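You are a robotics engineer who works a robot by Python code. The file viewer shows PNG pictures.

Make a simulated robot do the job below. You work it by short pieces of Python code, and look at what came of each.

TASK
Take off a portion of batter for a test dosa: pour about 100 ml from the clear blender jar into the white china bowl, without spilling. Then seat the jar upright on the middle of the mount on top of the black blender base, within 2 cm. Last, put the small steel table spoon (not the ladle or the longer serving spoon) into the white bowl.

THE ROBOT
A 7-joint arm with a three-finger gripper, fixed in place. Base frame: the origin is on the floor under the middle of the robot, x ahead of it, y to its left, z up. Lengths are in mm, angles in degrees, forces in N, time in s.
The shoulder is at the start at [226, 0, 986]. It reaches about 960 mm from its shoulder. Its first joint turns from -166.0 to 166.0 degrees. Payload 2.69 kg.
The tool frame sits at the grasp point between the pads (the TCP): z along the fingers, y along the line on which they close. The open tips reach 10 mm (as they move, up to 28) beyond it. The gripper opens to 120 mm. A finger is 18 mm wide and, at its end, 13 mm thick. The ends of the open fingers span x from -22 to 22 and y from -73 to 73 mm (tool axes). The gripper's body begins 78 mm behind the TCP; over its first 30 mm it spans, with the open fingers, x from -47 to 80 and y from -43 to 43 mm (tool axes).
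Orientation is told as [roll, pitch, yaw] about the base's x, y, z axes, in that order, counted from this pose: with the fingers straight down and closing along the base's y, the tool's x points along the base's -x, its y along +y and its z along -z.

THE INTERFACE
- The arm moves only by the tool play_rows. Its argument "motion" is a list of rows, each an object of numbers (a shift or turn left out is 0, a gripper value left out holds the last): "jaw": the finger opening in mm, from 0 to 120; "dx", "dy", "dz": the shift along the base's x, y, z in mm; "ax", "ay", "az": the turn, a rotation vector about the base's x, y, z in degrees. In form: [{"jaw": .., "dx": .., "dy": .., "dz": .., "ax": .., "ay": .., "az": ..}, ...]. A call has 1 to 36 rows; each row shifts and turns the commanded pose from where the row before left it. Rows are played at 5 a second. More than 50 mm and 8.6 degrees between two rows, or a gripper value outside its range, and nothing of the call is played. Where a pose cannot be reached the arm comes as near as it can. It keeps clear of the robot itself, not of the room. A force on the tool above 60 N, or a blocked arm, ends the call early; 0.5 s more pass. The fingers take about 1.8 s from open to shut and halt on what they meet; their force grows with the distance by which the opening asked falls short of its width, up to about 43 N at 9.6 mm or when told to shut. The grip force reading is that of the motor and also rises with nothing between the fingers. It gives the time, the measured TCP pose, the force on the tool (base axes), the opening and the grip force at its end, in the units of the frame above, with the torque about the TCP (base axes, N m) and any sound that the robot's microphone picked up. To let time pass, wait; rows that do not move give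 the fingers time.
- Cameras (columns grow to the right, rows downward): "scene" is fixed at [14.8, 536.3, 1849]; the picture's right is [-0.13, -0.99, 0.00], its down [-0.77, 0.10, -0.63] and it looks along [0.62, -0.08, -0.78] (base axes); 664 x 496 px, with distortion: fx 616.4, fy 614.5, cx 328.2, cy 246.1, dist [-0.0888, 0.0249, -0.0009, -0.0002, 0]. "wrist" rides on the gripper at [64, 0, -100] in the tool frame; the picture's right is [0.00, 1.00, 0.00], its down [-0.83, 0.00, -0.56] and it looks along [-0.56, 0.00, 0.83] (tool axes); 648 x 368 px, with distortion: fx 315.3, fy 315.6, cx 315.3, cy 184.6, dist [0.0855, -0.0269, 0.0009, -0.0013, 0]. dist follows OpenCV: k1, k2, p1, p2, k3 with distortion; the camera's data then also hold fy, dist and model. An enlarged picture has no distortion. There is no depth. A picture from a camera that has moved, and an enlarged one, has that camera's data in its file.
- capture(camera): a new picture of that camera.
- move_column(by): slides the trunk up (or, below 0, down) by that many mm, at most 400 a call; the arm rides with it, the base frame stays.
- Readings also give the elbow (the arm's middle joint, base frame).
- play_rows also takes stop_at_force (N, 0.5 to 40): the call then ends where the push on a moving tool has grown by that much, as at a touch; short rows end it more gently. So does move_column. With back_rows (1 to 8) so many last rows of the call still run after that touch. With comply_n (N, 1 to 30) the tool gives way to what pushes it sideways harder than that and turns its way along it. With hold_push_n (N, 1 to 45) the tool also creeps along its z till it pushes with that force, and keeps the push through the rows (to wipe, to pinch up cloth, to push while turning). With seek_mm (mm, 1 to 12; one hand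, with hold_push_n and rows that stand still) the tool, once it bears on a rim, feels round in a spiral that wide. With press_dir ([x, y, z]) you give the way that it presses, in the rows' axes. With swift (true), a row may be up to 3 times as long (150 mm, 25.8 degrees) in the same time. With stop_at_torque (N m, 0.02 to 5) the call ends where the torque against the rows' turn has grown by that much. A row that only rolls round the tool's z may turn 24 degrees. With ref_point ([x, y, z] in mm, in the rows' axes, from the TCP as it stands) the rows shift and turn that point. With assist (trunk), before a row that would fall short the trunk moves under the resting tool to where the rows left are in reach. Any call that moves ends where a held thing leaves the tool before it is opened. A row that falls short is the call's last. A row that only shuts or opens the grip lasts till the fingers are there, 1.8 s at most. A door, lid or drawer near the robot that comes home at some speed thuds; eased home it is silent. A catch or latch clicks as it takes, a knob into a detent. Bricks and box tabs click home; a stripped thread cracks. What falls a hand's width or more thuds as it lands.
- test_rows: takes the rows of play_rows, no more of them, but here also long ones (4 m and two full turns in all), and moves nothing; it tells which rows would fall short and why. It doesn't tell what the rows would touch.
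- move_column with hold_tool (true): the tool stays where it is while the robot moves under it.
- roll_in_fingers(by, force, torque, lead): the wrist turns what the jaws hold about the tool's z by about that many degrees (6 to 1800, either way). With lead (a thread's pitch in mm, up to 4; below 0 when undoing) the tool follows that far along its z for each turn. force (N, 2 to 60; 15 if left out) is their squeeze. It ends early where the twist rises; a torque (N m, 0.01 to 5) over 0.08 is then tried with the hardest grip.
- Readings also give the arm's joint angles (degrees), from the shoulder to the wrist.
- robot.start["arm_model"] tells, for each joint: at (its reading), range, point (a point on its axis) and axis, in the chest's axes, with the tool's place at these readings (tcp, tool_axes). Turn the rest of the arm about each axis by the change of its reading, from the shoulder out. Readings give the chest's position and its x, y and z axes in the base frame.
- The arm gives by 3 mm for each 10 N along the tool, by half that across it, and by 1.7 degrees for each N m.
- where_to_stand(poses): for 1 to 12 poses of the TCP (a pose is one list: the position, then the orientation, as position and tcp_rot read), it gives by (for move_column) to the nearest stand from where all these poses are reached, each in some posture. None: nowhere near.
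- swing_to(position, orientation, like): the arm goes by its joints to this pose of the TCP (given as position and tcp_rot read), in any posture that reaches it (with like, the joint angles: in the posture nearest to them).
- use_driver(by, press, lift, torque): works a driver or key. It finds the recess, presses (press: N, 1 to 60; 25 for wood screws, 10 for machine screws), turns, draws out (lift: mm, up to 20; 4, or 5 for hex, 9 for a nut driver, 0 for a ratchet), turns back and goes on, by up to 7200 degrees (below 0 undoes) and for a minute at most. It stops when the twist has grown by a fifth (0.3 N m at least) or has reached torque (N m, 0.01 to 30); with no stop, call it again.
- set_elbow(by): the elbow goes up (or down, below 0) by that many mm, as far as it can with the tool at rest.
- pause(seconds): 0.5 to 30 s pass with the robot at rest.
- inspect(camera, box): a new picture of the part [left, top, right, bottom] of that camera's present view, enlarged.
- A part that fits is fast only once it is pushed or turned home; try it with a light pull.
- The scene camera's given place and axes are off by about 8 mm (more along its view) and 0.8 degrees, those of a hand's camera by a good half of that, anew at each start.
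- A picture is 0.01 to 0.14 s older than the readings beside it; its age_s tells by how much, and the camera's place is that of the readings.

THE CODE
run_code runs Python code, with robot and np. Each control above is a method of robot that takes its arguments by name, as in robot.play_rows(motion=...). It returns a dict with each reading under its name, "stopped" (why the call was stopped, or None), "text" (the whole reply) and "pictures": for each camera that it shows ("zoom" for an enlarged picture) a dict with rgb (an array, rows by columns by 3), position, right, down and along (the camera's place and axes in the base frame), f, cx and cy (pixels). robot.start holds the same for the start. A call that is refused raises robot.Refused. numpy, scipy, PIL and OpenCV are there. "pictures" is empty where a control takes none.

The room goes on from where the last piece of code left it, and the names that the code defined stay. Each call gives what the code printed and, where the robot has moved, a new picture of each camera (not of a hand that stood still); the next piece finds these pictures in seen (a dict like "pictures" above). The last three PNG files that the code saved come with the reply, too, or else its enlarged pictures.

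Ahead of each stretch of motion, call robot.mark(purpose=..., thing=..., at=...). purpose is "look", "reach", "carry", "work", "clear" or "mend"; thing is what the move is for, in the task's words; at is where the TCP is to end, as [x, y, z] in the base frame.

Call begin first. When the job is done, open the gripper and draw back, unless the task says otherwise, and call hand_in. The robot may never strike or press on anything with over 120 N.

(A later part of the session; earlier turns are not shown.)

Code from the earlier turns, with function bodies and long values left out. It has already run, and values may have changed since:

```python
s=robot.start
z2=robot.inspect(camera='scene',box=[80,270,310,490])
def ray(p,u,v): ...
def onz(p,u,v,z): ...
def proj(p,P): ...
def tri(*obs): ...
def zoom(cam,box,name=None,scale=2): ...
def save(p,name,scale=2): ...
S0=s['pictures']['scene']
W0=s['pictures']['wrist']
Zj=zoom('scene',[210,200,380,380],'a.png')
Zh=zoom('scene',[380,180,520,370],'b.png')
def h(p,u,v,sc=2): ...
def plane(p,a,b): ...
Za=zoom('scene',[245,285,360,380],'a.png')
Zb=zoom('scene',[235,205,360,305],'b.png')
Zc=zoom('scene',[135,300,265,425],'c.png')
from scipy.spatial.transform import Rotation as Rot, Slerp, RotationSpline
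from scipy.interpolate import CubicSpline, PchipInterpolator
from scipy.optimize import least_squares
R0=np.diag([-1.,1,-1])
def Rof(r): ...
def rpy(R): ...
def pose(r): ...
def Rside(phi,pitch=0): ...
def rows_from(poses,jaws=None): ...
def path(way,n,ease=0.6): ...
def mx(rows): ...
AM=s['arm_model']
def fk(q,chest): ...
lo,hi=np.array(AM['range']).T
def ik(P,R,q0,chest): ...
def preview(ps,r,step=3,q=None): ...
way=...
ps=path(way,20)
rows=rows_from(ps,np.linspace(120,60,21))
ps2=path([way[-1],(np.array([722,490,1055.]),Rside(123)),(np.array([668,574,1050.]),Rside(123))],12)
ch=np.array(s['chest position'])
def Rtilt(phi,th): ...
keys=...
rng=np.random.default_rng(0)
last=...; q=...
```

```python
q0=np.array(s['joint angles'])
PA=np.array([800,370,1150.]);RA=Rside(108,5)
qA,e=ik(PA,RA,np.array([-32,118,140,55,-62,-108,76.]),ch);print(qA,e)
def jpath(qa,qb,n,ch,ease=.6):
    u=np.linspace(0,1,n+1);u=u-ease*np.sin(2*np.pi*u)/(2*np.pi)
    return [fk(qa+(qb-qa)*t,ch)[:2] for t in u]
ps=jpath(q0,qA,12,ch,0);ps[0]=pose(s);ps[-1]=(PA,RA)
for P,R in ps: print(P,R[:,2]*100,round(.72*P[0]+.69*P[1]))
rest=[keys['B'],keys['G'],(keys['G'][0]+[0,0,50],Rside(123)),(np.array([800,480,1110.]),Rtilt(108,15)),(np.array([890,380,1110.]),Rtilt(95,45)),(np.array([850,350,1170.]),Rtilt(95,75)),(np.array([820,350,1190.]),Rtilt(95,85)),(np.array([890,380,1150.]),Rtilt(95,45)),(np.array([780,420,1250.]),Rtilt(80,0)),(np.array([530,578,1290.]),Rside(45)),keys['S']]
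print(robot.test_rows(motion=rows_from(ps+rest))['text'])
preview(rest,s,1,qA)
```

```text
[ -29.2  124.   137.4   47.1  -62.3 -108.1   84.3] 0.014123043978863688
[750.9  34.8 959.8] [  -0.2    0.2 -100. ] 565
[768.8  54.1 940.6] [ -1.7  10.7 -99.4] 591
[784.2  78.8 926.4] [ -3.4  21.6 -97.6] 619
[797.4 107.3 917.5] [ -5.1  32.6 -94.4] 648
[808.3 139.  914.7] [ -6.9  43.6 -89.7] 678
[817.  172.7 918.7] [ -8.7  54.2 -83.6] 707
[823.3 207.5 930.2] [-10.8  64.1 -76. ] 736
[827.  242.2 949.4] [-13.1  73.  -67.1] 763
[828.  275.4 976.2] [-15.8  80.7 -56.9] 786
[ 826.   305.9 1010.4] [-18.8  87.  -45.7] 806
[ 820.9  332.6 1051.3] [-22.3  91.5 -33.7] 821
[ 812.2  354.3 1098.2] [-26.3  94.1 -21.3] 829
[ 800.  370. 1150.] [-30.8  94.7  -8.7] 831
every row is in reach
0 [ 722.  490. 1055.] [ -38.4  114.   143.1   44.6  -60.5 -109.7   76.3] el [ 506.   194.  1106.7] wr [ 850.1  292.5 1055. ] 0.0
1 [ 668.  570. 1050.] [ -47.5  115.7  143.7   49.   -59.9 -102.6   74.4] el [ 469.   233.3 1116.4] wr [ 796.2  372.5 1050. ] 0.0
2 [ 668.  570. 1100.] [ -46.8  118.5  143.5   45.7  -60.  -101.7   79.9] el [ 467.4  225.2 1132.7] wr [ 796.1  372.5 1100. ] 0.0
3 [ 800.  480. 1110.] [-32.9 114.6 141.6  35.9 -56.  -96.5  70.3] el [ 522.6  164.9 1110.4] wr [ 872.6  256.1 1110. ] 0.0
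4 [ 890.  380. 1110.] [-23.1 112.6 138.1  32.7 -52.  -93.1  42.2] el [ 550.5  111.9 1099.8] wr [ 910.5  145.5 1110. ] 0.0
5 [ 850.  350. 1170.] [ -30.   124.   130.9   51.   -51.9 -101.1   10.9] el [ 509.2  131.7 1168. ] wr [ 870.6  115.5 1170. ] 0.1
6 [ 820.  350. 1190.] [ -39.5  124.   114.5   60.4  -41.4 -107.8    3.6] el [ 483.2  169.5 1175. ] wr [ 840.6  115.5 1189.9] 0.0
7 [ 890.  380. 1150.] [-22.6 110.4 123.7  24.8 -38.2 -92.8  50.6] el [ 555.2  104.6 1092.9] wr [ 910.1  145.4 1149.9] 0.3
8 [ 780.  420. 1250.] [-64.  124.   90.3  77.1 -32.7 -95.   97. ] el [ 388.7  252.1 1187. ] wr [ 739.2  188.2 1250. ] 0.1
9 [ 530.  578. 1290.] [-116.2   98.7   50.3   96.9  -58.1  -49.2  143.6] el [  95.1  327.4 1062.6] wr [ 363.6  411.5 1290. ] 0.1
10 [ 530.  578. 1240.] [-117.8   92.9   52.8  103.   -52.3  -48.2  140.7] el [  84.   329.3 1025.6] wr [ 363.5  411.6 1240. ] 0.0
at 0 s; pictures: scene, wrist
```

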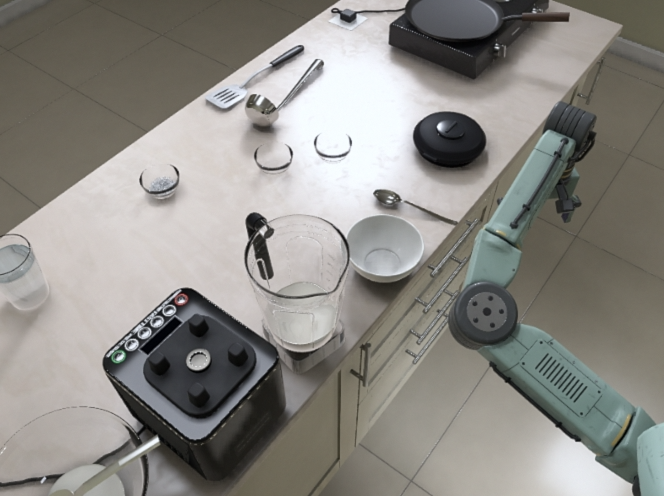

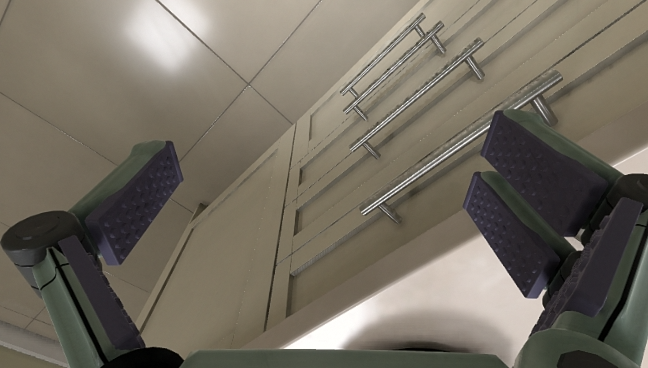

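```python
RM=Rot.from_rotvec([0,-np.radians(12),0]).as_matrix()@ps[7][1]
PM=np.array([835,235,1065.]);print(RM*100)
PA=np.array([800,375,1135.]);RA=Rside(112,5)
p1=path([pose(s),(PM,RM)],13);p2=path([(PM,RM),(PA,RA)],11)
q=preview(p1,s);q=preview(p2,s,q=q)
print(mx(rows_from(p1)),mx(rows_from(p2)))
print(robot.test_rows(motion=rows_from(p1)+rows_from(p2+rest))['text'])
```

```text
[[-74.7  66.5   1.1]
 [ 46.   50.5  73. ]
 [ 48.   55.  -68.3]]
0 [750.9  34.8 959.8] [ -48.4  100.6   69.7   88.1 -100.6 -110.5  -43.5] el [ 484.4  240.2 1064. ] wr [ 751.3   34.3 1195.2] 0.0
3 [762.3  62.  974.1] [ -46.3  103.9   72.1   82.1  -98.2 -114.7  -33.2] el [ 490.   226.9 1082.8] wr [ 770.7   36.1 1207.9] 0.0
6 [ 787.8  122.6 1005.9] [ -42.8  115.2   86.1   70.9  -96.  -115.    -8.4] el [ 488.4  194.1 1141.2] wr [ 804.5   39.9 1225.7] 0.0
9 [ 816.6  191.3 1042. ] [ -39.   120.    96.4   63.2  -84.5 -113.4   17.3] el [ 492.1  169.4 1162.5] wr [ 826.7   49.9 1230. ] 0.0
12 [ 832.3  228.5 1061.6] [ -38.5  121.6  100.9   61.5  -78.1 -109.7   29.3] el [ 490.4  165.1 1168.9] wr [ 831.9   60.7 1226.7] 0.0
13 [ 835.  235. 1065.] [ -38.5  121.9  101.7   61.4  -77.  -108.8   31.2] el [ 489.8  165.  1169.9] wr [ 832.4   63.1 1225.8] 0.0
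0 [ 835.  235. 1065.] [ -38.5  121.9  101.7   61.4  -77.  -108.8   31.2] el [ 489.8  165.  1169.9] wr [ 832.4   63.1 1225.8] 0.0
3 [ 828.8  259.9 1077.5] [ -34.9  121.7  107.2   54.7  -73.9 -111.9   42.4] el [ 501.2  149.9 1166.1] wr [ 850.7   75.4 1222. ] 0.0
6 [ 815.   315.1 1105.1] [ -28.9  119.9  120.    42.9  -64.9 -114.3   66.5] el [ 521.9  127.8 1149.8] wr [ 879.9  108.8 1197.9] 0.0
9 [ 803.3  361.7 1128.4] [ -28.   118.3  130.    39.4  -57.3 -112.4   83.1] el [ 528.3  128.8 1136.8] wr [ 888.4  145.4 1165.8] 0.0
11 [ 800.  375. 1135.] [ -28.4  118.2  132.6   39.7  -55.3 -111.5   86.9] el [ 527.5  132.6 1135. ] wr [ 887.8  157.5 1155.5] 0.0
(np.float64(29.588904371413413), np.float64(7.604073095940231)) (np.float64(23.211028190641517), np.float64(8.32088612449947))
every row is in reach
at 0 s; pictures: scene, wrist
```

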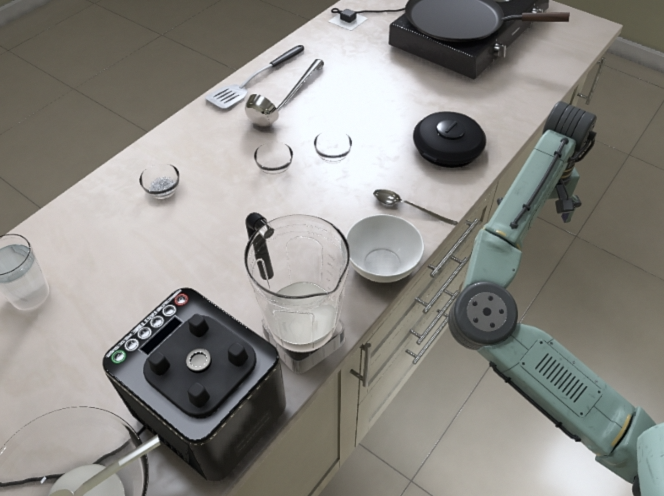

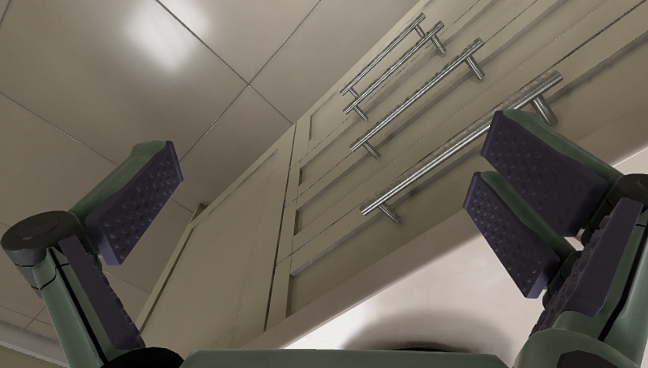

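```python
Zbowl=zoom('scene',[335,205,440,292]);Zsp=zoom('scene',[365,170,470,245]);Zbase=z2['pictures']['zoom']
W0z=zoom('wrist',[330,0,580,235])
def show(r):
    print({k:r[k] for k in ('stopped','time','position','tcp_rot','contact_force','wrist_torque','width','gripper_force','joint angles','elbow','chest position') if k in r})
    ex=[l for l in r['text'].split('\n') if l.split(':')[0] not in ('time','position','tcp_rot','contact_force','wrist_torque','width','gripper_force','joint angles','elbow','chest position','chest axes','trunk travel left (down, up)')]
    if ex: print(ex)
def go(ps,jaws=None,quiet=False,**kw):
    global cur,last
    r=robot.play_rows(motion=rows_from(ps,jaws),**kw);last=r
    cur=ps[-1] if r['stopped'] is None else pose(r)
    if not quiet: show(r)
    return r
robot.mark(purpose='reach',thing='clear blender jar',at=[668,570,1050])
r1=go(p1)
W1=robot.capture(camera='wrist')['pictures']['wrist'];S1=robot.capture(camera='scene')['pictures']['scene']
save(W1,'a.png')
```

```text
{'stopped': None, 'time': 3.1, 'position': [835.9, 235.4, 1064.1], 'tcp_rot': [39.0, 28.5, -31.3], 'contact_force': [-0.8, -0.1, 0.1], 'wrist_torque': [-0.02, 0.01, -0.01], 'width': 120.0, 'gripper_force': 0.1, 'joint angles': [-38.7, 120.7, 99.8, 61.2, -75.0, -109.9, 31.3], 'elbow': [492.7, 168.6, 1167.3], 'chest position': [125.3, 0.4, 985.6]}
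["joints allow a turn about the tool's z of: [140.0, -200.0]"]
at 3 s; pictures: scene, wrist, a.png
```

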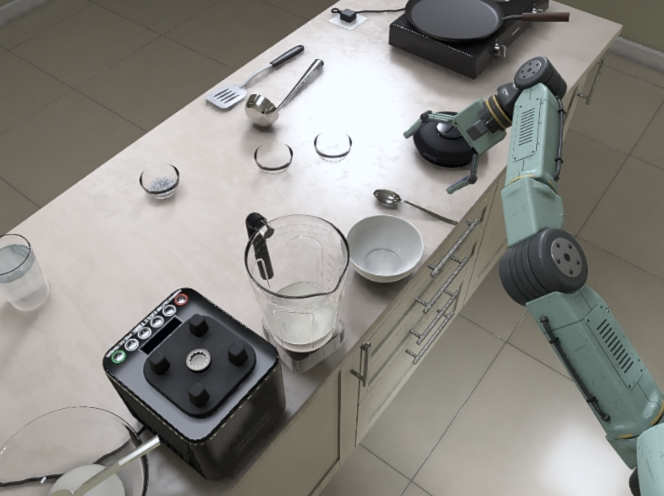

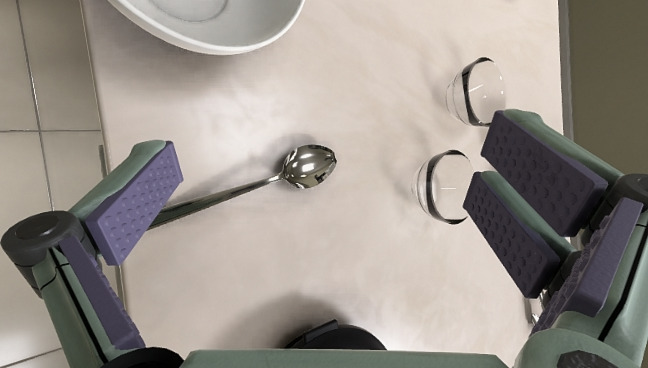

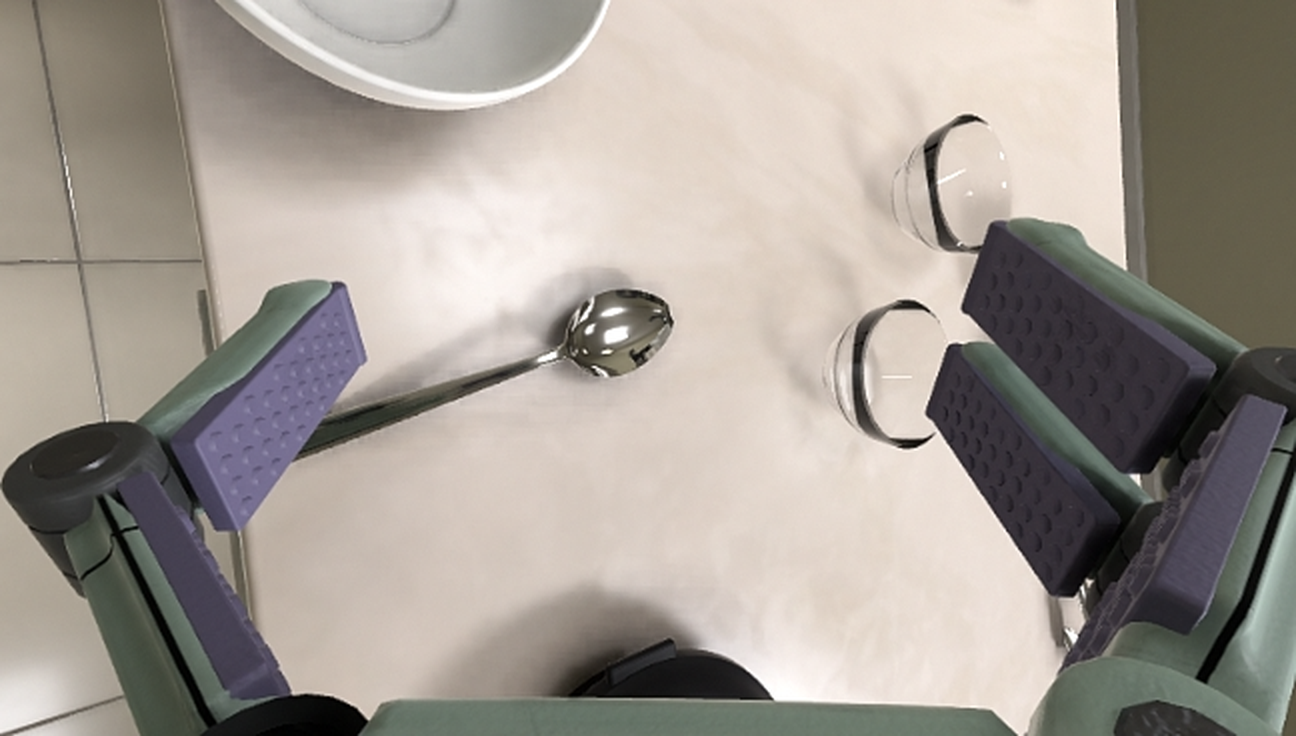

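```python
W1s=zoom('wrist',[140,110,350,250],'a.png');W1b=zoom('wrist',[90,0,320,110])
Zg1=zoom('scene',[395,90,520,200],'b.png')
save(Zsp,'c.png')
print(tri(h(W1,674,320),h(Zh,262,65)),tri(h(W1,560,352),h(Zh,407,107)))
n,c=plane(Zh,(895,0),(60,962))
for uv in [(166,0),(208,260),(258,630)]:
    o,d=ray(*h(W1,*uv));t=(c-n@o)/(n@d);print(o+t*d)
n,c=plane(W1,(166,0),(258,630))
for uv in [(570,694),(960,470),(1290,292)]:
    o,d=ray(*h(W0,*uv));t=(c-n@o)/(n@d);print(o+t*d)
```

```text
(array([907.3, 327.1, 911.6]), [12.032375194587308, 12.03237519458762]) (array([871.6, 275.1, 912.1]), [9.644265242040696, 9.64426524204055])
[683.1 309.6 836.9]
[756.5 235.8 833.1]
[873.1 119.6 824.7]
[981.9   7.7 891.6]
[840.2 149.7 892.2]
[771.6 218.5 893. ]
at 3 s; pictures: a.png, b.png, c.png
```

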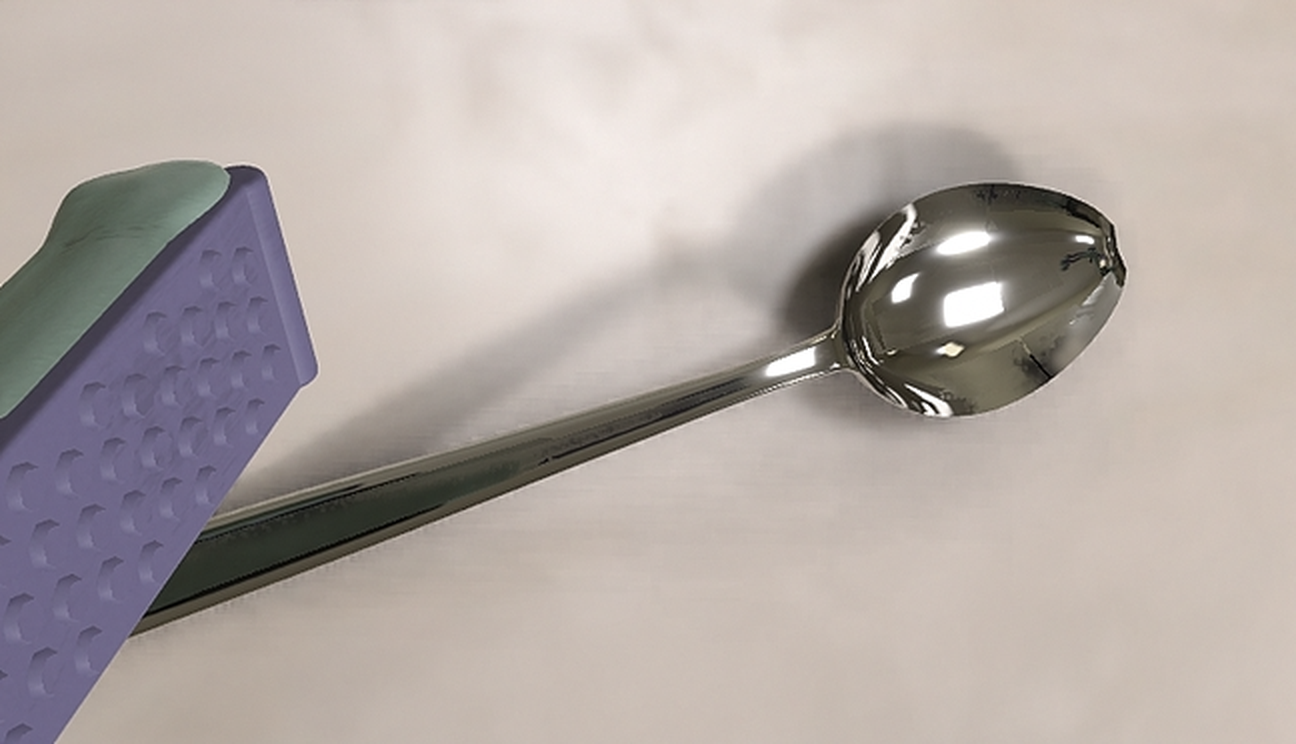

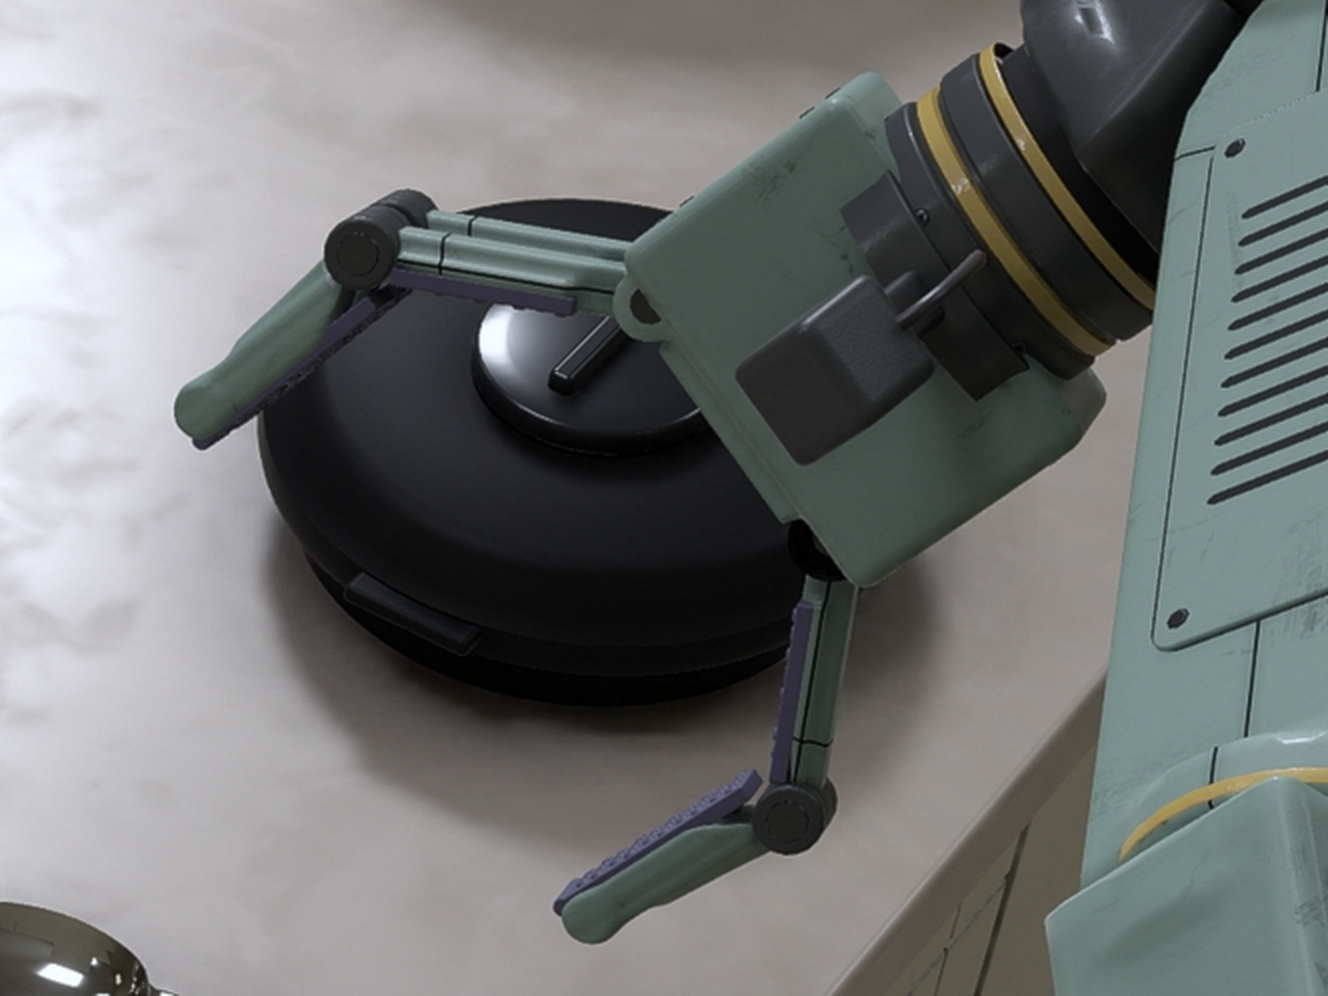

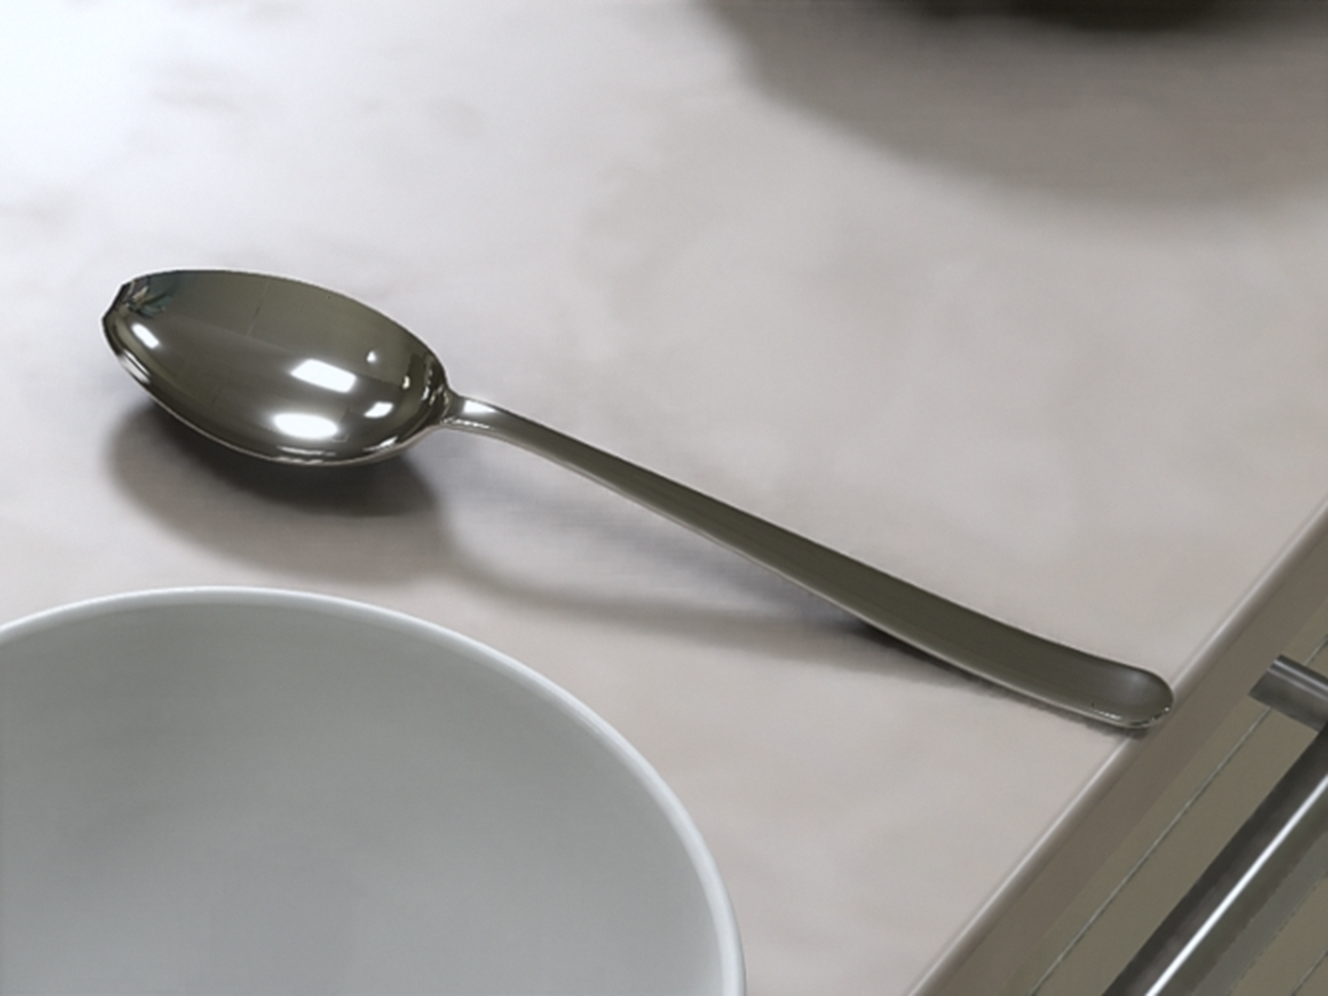

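```python
r2=go(p2,np.linspace(120,80,len(p2)))
W2=robot.capture(camera='wrist')['pictures']['wrist'];S2=robot.capture(camera='scene')['pictures']['scene']
save(W2,'a.png')
W2z=zoom('wrist',[0,0,330,200],'b.png')
u,v=proj(S0,r2['position'])[0]
Zg2=zoom('scene',[int(u-35),int(v-55),int(u+90),int(v+45)],'c.png')
```

```text
{'stopped': None, 'time': 5.7, 'position': [800.2, 377.1, 1132.8], 'tcp_rot': [-1.4, 84.9, -69.3], 'contact_force': [-0.2, 0.2, -0.3], 'wrist_torque': [0.01, 0.0, 0.0], 'width': 80.3, 'gripper_force': 0.1, 'joint angles': [-29.5, 117.1, 128.2, 39.7, -51.2, -112.7, 87.9], 'elbow': [524.6, 139.4, 1129.8], 'chest position': [125.3, 0.3, 985.6]}
["joints allow a turn about the tool's z of: [80.0, -260.0]"]
at 6 s; pictures: scene, wrist, a.png, b.png, c.png
```

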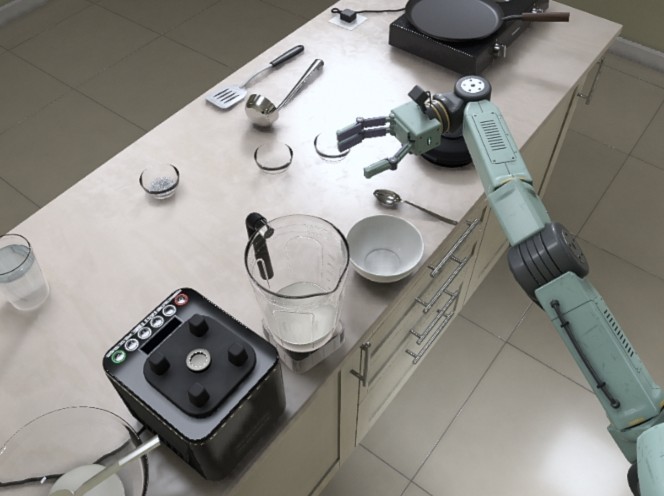

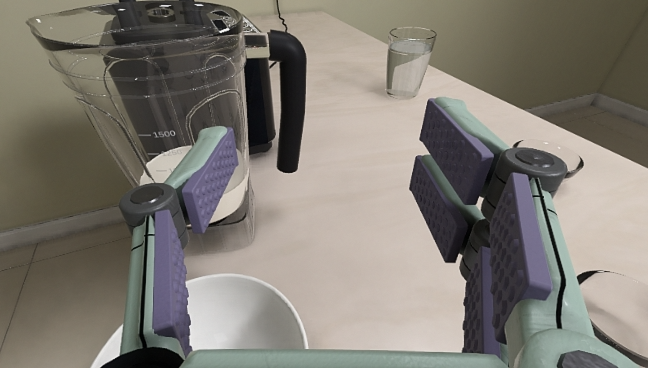

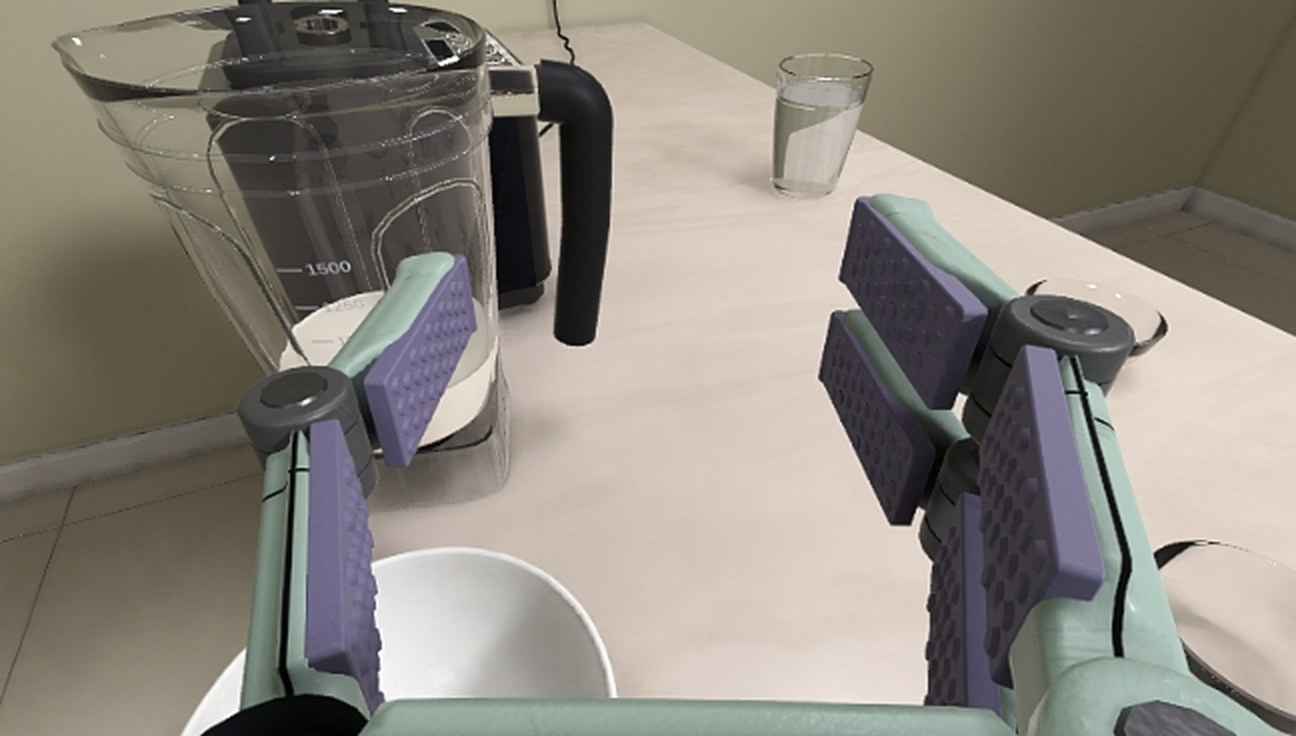

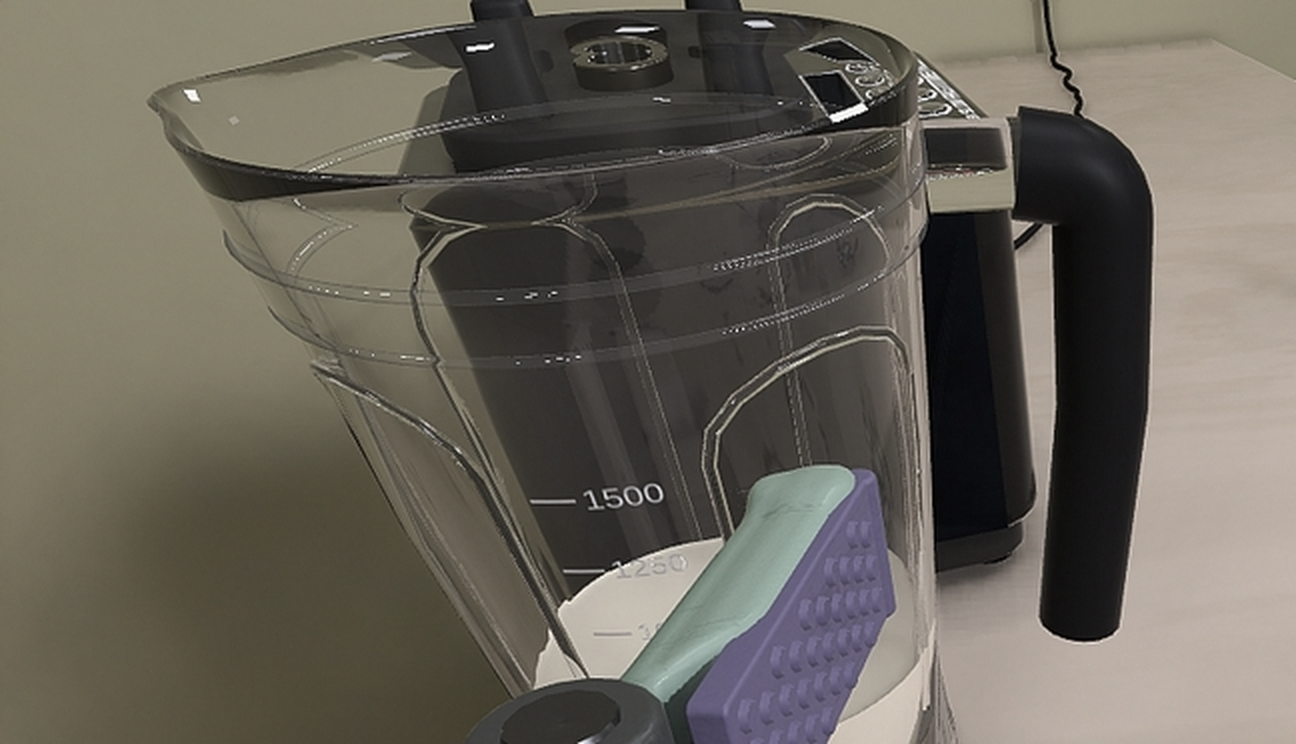

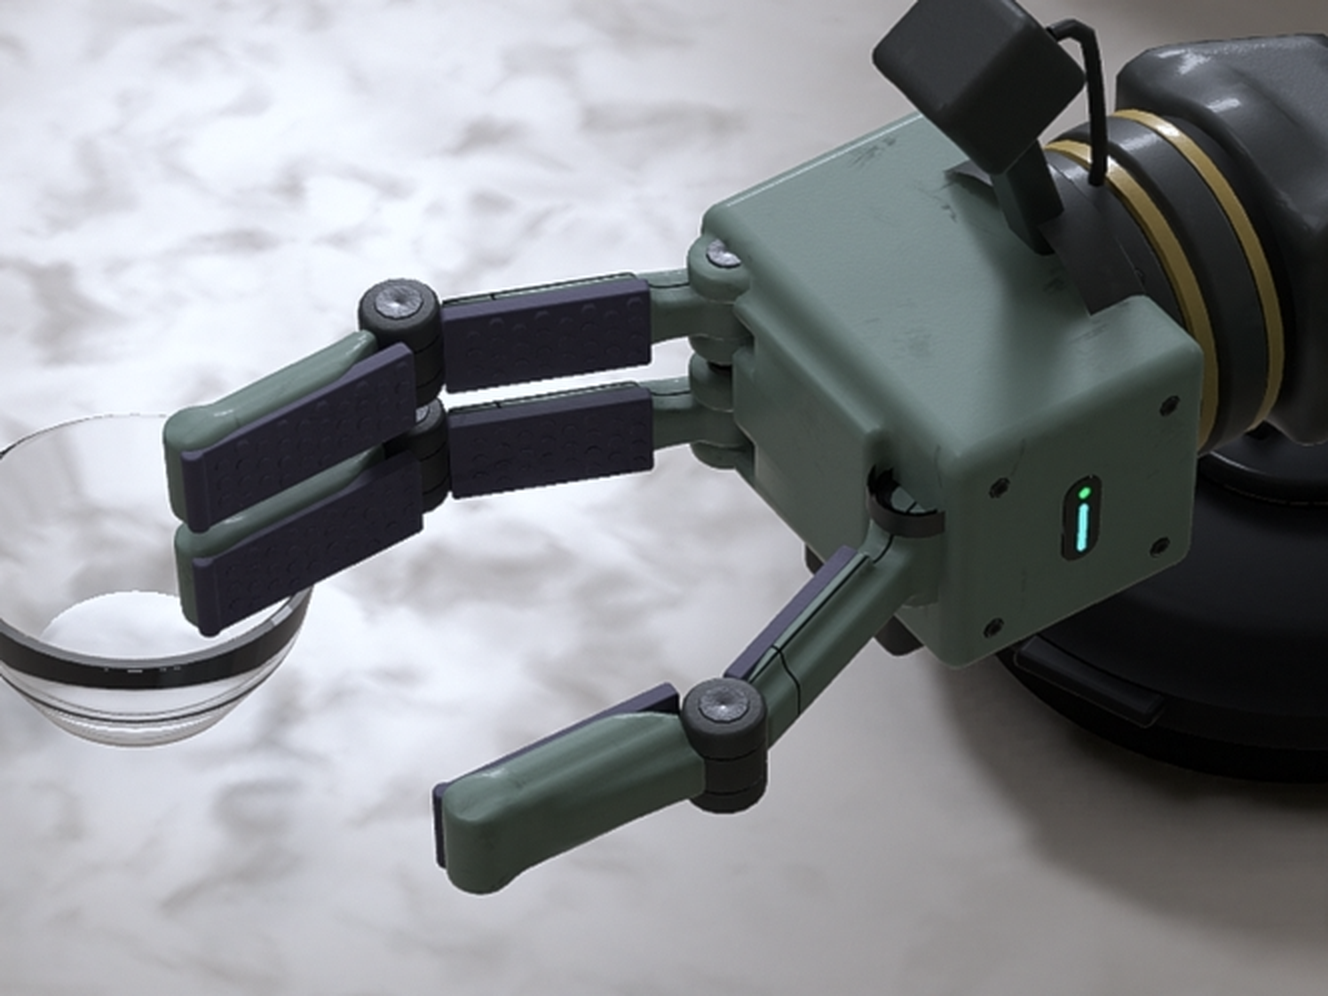

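```python
print(onz(*h(W0,497,170),0),onz(*h(W1,78,262),0),onz(*h(S0,822,962),0),onz(*h(Zh,1326,290),0))
cal=np.zeros(12)
def C(p,c=None):
    c=cal if c is None else c
    sc=abs(p['position'][2]-1849)<1
    v=c[:6] if sc else c[6:12]
    M=np.array([p['right'],p['down'],p['along']]).T
    M2=M@Rot.from_rotvec(np.radians(v[3:])).as_matrix()
    q=dict(p);q['position']=np.array(p['position'])+M@v[:3];q['right'],q['down'],q['along']=M2.T
    return q
pts=[[(Zg1,789,822),(W1,72,457)],[(Zg2,399,300),(W2,1067,314)],[(Zg2,724,703),(W2,295,387)],
[(Zsp,113,302),(W1s,1120,250)],[(Zsp,450,410),(W1s,840,350)],[(Zc,657,468),(W2z,617,47)],[(Zb,1022,862),(W2z,149,100)]]
for a,b in [((802,207),(724,422)),((567,497),(1121,152)),((750,407),(703,297)),((529,686),(961,83)),((702,578),(690,223)),((496,850),(884,47)),((475,953),(846,31))]:
    pts.append([(Zh,*a),(W0,*b)])
tp=[(r1,(21.5,60.5),0,[(Zg1,201,447),(W1,998,223)]),(r1,(8.5,-60.5),0,[(Zg1,556,905),(W1,340,284)]),
(r2,(21.5,40.6),1,[(Zg2,190,455),(W2,863,198)]),(r2,(4.5,40.2),1,[(Zg2,199,530),(W2,840,277)]),(r2,(-4.5,40.6),1,[(Zg2,201,561),(W2,838,313)]),(r2,(-21.5,40.2),1,[(Zg2,210,634),(W2,820,377)]),
(r2,(8.5,-40.6),1,[(Zg2,437,787),(W2,462,256)]),(r2,(-8.5,-40.2),1,[(Zg2,440,866),(W2,476,327)])]
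near=[(Zh,895,0),(Zh,60,962),(S0,1243,50),(W1,166,0),(W1,208,260),(W1,258,630),(W0,570,694),(W0,960,470),(W0,1290,292)]
far=[(S0,680,0),(S0,80,416),(W1,1116,0),(W1,1127,255),(W2,645,23),(W2,1296,338)]
def dist_to(ob,X,c):
    p,u,v=h(*ob);o,d=ray(C(p,c),u,v);D=np.linalg.norm(X-o)
    return np.cross(X-o,d)/np.hypot(0.7,D*1.0/p['f'])
def res(x):
    c=x[:12];H,a,dn,df,z0,z1=x[12:18];X=x[18:].reshape(-1,3)
    out=[c/np.array([7,7,12,.7,.7,.7,3.5,3.5,5,.4,.4,.4]),[(z0-9.5)/1]]
    for ob,P in zip(pts,X):
        for o in ob: out.append(dist_to(o,P,c))
    for r,xy,k,ob in tp:
        P,R=pose(r);Q=P+R@np.r_[xy,(z0,z1)[k]]
        for o in ob: out.append(dist_to(o,Q,c))
    n=np.array([np.cos(np.radians(a)),np.sin(np.radians(a)),0]);t=np.array([-n[1],n[0],0])
    for L,dd in ((near,dn),(far,df)):
        for ob in L:
            p,u,v=h(*ob);o,d=ray(C(p,c),u,v);m=np.cross(d,t);m/=np.linalg.norm(m);D=(H-o[2])/d[2]
            out.append([m@(n*dd+[0,0,H]-o)/np.hypot(1.2,D/p['f'])])
    return np.concatenate(out)
x0=np.r_[np.zeros(12),892,45,700,1400,10,22,np.concatenate([tri(*[h(*o) for o in ob])[0] for ob in pts])]
o=least_squares(res,x0,loss='soft_l1');cal=o.x[:12]
sd=np.sqrt(np.diag(np.linalg.inv(o.jac.T@o.jac)))
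print(np.round(o.x[:18],2).tolist());print(np.round(sd[:18],2).tolist());print(o.x[18:].reshape(-1,3));print(o.fun)
```

```text
[ 998.9 -184.1    0. ] [583.5 242.4   0. ] [560.9 215.8   0. ] [1408.7 -636.5    0. ]
[3.1, -4.33, -2.47, 0.46, -0.43, 0.13, -2.7, 2.48, -1.26, -0.35, -0.56, -0.17, 899.05, 44.92, 694.58, 1429.13, 9.8, 22.03]
[4.56, 4.42, 4.58, 0.22, 0.23, 0.19, 0.74, 0.9, 1.19, 0.21, 0.24, 0.19, 2.28, 0.28, 2.37, 5.5, 1.01, 1.33]
[[ 780.6  173.  1055.4]
 [ 857.8  372.7 1158.7]
 [ 761.3  332.3 1145.7]
 [ 911.6  326.2  914.7]
 [ 878.4  275.2  915.4]
 [ 444.9  662.2 1107.9]
 [ 510.6  465.9 1138.8]
 [ 903.5   80.   795.9]
 [ 761.5  221.2  798.5]
 [ 900.    80.6  657.4]
 [ 762.2  219.8  654.4]
 [ 900.    81.2  516. ]
 [ 761.3  219.8  512.5]
 [ 762.2  219.   408.1]]
[ 0.4 -0.6 -0.2  0.7 -0.6  0.2 -0.8  0.7 -0.3 -0.9 -1.4 -0.4  0.3  0.1
 -0.   0.1 -0.2  0.  -0.   0.  -0.6  0.1 -0.4  0.2  0.2 -0.3  0.2 -0.3
  0.3 -0.1 -0.4 -0.1  0.9 -0.3  0.5 -0.7 -0.1 -0.2  0.5 -0.3  0.4 -0.5
 -0.  -0.2  0.2 -0.1  0.2  0.1 -0.5  0.7 -0.4  0.5 -0.6  0.   2.7 -0.1
 -0.7  0.2 -0.1  0.9  0.1 -0.1  0.6 -0.2  0.4 -0.6 -0.3  0.  -0.4  0.2
 -0.2  0.5 -0.  -0.   0.  -0.   0.  -0.  -0.   0.1 -0.4  0.2 -0.4  0.7
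 -0.1 -0.1  0.2 -0.1  0.2 -0.3 -0.1 -0.1  0.1 -0.1  0.2 -0.2 -0.   0.6
 -0.1  0.7  1.  -1.4 -1.   0.3  0.1  0.2  0.1 -0.6 -0.1 -0.  -0.6  0.1
  0.1  0.1  0.2 -0.1  0.1 -0.1 -0.1  0.5  0.9 -0.1 -0.9  0.   0.4  0.1
  0.1 -0.2 -0.1 -0.2 -0.   0.5  0.6 -0.2  0.2 -0.3  0.2  0.4  0.3  0.1
  2.7 -0.4  0.   0.1  0.1  1.1 -2.5 -1.1  0.1  0.2  0.1 -0.3  0.2  0.3
 -0.3  0.1 -0.1 -0.4  0.5  0.4]
at 6 s; pictures: none, as the robot has not moved
```

```python
o=least_squares(lambda x:np.r_[res(x),(x[12]-900)/1.,(x[13]-45)/.1],o.x,loss='soft_l1');cal=o.x[:12];BA=o.x
print(np.round(o.x[:18],2).tolist());print(o.x[18:].reshape(-1,3)[3:7])
def H(p,u,v,sc=2): p,u,v=h(p,u,v,sc);return (C(p),u,v)
def fitcircle(obs,x0,fixz=None):
    def f(x):
        z=x[2] if fixz is None else fixz
        t=np.linspace(0,2*np.pi,3000);P=np.c_[x[0]+x[3]*np.cos(t),x[1]+x[3]*np.sin(t),0*t+z];out=[]
        for ob in obs:
            oo,d=ray(*H(*ob));dist=np.linalg.norm(np.cross(P-oo,d),axis=1).min()
            Q=oo+d*(z-oo[2])/d[2];out.append(dist*np.sign(np.hypot(Q[0]-x[0],Q[1]-x[1])-x[3]))
        return out
    q=least_squares(f,x0,diff_step=1e-3);return q.x,q.fun
print('jar rim',fitcircle([(Zb,137,500),(Zb,680,94),(Zb,1000,172),(Zb,1184,480),(Zb,400,155),(Zb,200,735),(Zb,450,898),(W2z,740,9),(W2z,921,60),(W2z,600,168),(W2z,800,138),(W2z,560,20)],[580,510,1139,77]))
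print('bowl rim',fitcircle([(Zh,524,345),(Zh,320,180),(Zh,320,503),(Zh,160,238),(Zh,160,435),(W1,610,0),(W1,540,85),(W1,400,92),(W1,300,52),(W2,455,547),(W2,617,690),(W2,560,590),(W2,215,680)],[720,340,962,74]))
print('bowl floor',fitcircle([(Zh,217,425),(Zh,402,425),(Zh,305,359),(W1,390,43),(W1,455,5),(W1,320,20)],[720,340,910,36]))
for z in (1107,1120,1130):
    P=np.array([onz(*H(Zc,*uv),z) for uv in [(642,158),(955,382),(637,705),(322,458)]]);print(z,P.mean(0),[ (round(np.linalg.norm(P[i]-P[i-1]),1),round(np.degrees(np.arctan2(*(P[i]-P[i-1])[1::-1])),1)) for i in range(4)])
print('skirt',[onz(*H(Za,*uv),900) for uv in [(690,912),(1080,628),(560,912),(280,590),(625,930),(1114,570),(245,515)]])
print('handle end',tri(H(Zb,362,692),H(W2z,1080,622)),'collar',tri(H(Zb,295,195),H(W2z,1020,162)),'stub',tri(H(Zb,383,283),H(W2z,915,168)))
```

```text
[3.67, -4.11, -2.25, 0.48, -0.44, 0.11, -2.74, 2.61, -1.6, -0.37, -0.54, -0.2, 899.83, 44.99, 693.81, 1427.8, 9.57, 21.72]
[[ 911.7  325.9  914.9]
 [ 878.5  275.   915.5]
 [ 445.   661.7 1107.7]
 [ 510.8  465.4 1138.7]]
jar rim (array([ 585.6,  510.6, 1139.6,   79.1]), array([-0.9, -0.2,  1.1, -0.7, -0.1,  0.6,  0.4,  0.9,  0.1, -0.7,  0.6,
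       -0.9]))
bowl rim (array([724.4, 341.9, 967.6,  74.6]), array([-1.3,  0.3,  0.6, -1.6, -0.6,  1.2,  0.5, -0.2,  0.4,  1.1,  0.4,
       -1.1,  0.6]))
bowl floor (array([724.9, 342. , 910.9,  34.7]), array([-0.4,  0.2, -0.5, -0.6,  0.9,  0.1]))
1107 [ 455.2  664.7 1107. ] [(np.float64(78.0), np.float64(-45.2)), (np.float64(77.8), np.float64(-134.5)), (np.float64(78.3), np.float64(134.8)), (np.float64(77.8), np.float64(45.3))]
1120 [ 447.5  662.4 1120. ] [(np.float64(76.7), np.float64(-45.2)), (np.float64(76.4), np.float64(-134.5)), (np.float64(76.9), np.float64(134.8)), (np.float64(76.4), np.float64(45.3))]
1130 [ 441.6  660.6 1130. ] [(np.float64(75.6), np.float64(-45.2)), (np.float64(75.4), np.float64(-134.5)), (np.float64(75.9), np.float64(134.8)), (np.float64(75.4), np.float64(45.3))]
skirt [array([515.5, 515.1, 900. ]), array([559.9, 443.7, 900. ]), array([518.3, 536.4, 900. ]), array([585.3, 578.3, 900. ]), array([513.7, 526.1, 900. ]), array([570.3, 436.3, 900. ]), array([600.9, 583.3, 900. ])]
handle end (array([678.1, 563.8, 974.8]), [0.9099793570398746, 0.9099793570399635]) collar (array([ 671.2,  562.5, 1117.1]), [0.3857178119660419, 0.3857178119661749]) stub (array([ 649.6,  549.3, 1117.3]), [0.4875851690164441, 0.48758516901631543])
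at 6 s; pictures: none, as the robot has not moved
```

```python
JC=np.array([585.6,510.6,900.]);psi=31.5
er=np.array([np.cos(np.radians(psi)),np.sin(np.radians(psi)),0]);et=np.array([-er[1],er[0],0]);ez=np.array([0,0,1.])
def inplane(*ob):
    o,d=ray(*H(*ob));X=o+d*((JC-o)@et)/(d@et)-JC;return np.array([X@er,X[2]])
print('inner',[inplane(W2z,*uv) for uv in [(1053,235),(1056,330),(1056,410),(1048,520),(1040,620)]])
print('outer',[inplane(W2z,*uv) for uv in [(1153,215),(1150,330),(1146,420),(1133,520),(1120,620)]])
def silh(*ob):
    o,d=ray(*H(*ob));t=((JC-o)[:2]@d[:2])/(d[:2]@d[:2]);X=o+t*d-JC;return np.array([np.hypot(*X[:2]),X[2]])
print('wall L',[silh(W2z,*uv) for uv in [(149,100),(165,135),(200,185),(226,240),(270,315),(318,375),(400,495),(470,600),(525,682)]])
print('wall R',[silh(W2z,*uv) for uv in [(920,70),(922,200),(922,330),(928,450),(934,560),(938,650)]])
print('liq top',fitcircle([(Zb,735,763),(Zb,600,792),(Zb,480,853),(Zb,870,787),(Zb,960,850),(W2z,715,538),(W2z,620,565),(W2z,565,605),(W2z,905,560)],[585,510,980,58]))
for z in (940,945,950,955): print(z,fitcircle([(Za,620,618),(Za,800,580),(Za,930,500),(Za,450,580),(Za,370,505)],[585,510,z,55],z)[0],fitcircle([(Za,640,697),(Za,800,665),(Za,920,590),(Za,500,665),(Za,400,590)],[585,510,z,55],z)[0])
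Zl=zoom('wrist',[100,110,280,260],'a.png')
Zsn=zoom('wrist',[15,5,120,100],'b.png')
t=[]
for i in range(12):
    r=robot.capture(camera='wrist')
    if i==0: print(r.keys())
    if 'contact_force' in r: t.append(r['contact_force']+r['wrist_torque'])
print(t)
```

```text
inner [array([107.4, 198.7]), array([106.5, 172.9]), array([104.8, 149. ]), array([ 99.9, 112.7]), array([94.6, 75.5])]
outer [array([133.9, 202.5]), array([132.5, 171.2]), array([130.8, 143.9]), array([126.1, 110.3]), array([120.7,  72.6])]
wall L [array([ 78.1, 246.5]), array([ 78.3, 240.1]), array([ 76.8, 230.2]), array([ 77. , 219.2]), array([ 75.9, 202.6]), array([ 72.6, 187.4]), array([ 68., 154.]), array([ 63.6, 119.8]), array([59.6, 89. ])]
wall R [array([ 78.6, 238.2]), array([ 74.9, 207.8]), array([ 70.2, 173.1]), array([ 66.9, 136.4]), array([63.7, 98. ]), array([60.4, 62.5])]
liq top (array([586.6, 508.7, 983.1,  60. ]), array([ 0.7, -1. , -0.8,  1.1, -0.8, -0.8,  0.7, -0.3,  1.1]))
940 [608.  510.7 958.7  60.2] [589.2 510.1 940.   56. ]
945 [605.  510.8 945.   60.1] [585.9 510.2 945.   55.6]
950 [601.7 510.9 950.   59.7] [582.8 510.4 950.   55.2]
955 [598.4 511.1 956.2  59.4] [ 579.8  510.5 -276.8   55. ]
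dict_keys(['stopped', 'text', 'taken', 'pictures'])
[]
at 6 s; pictures: a.png, b.png
```

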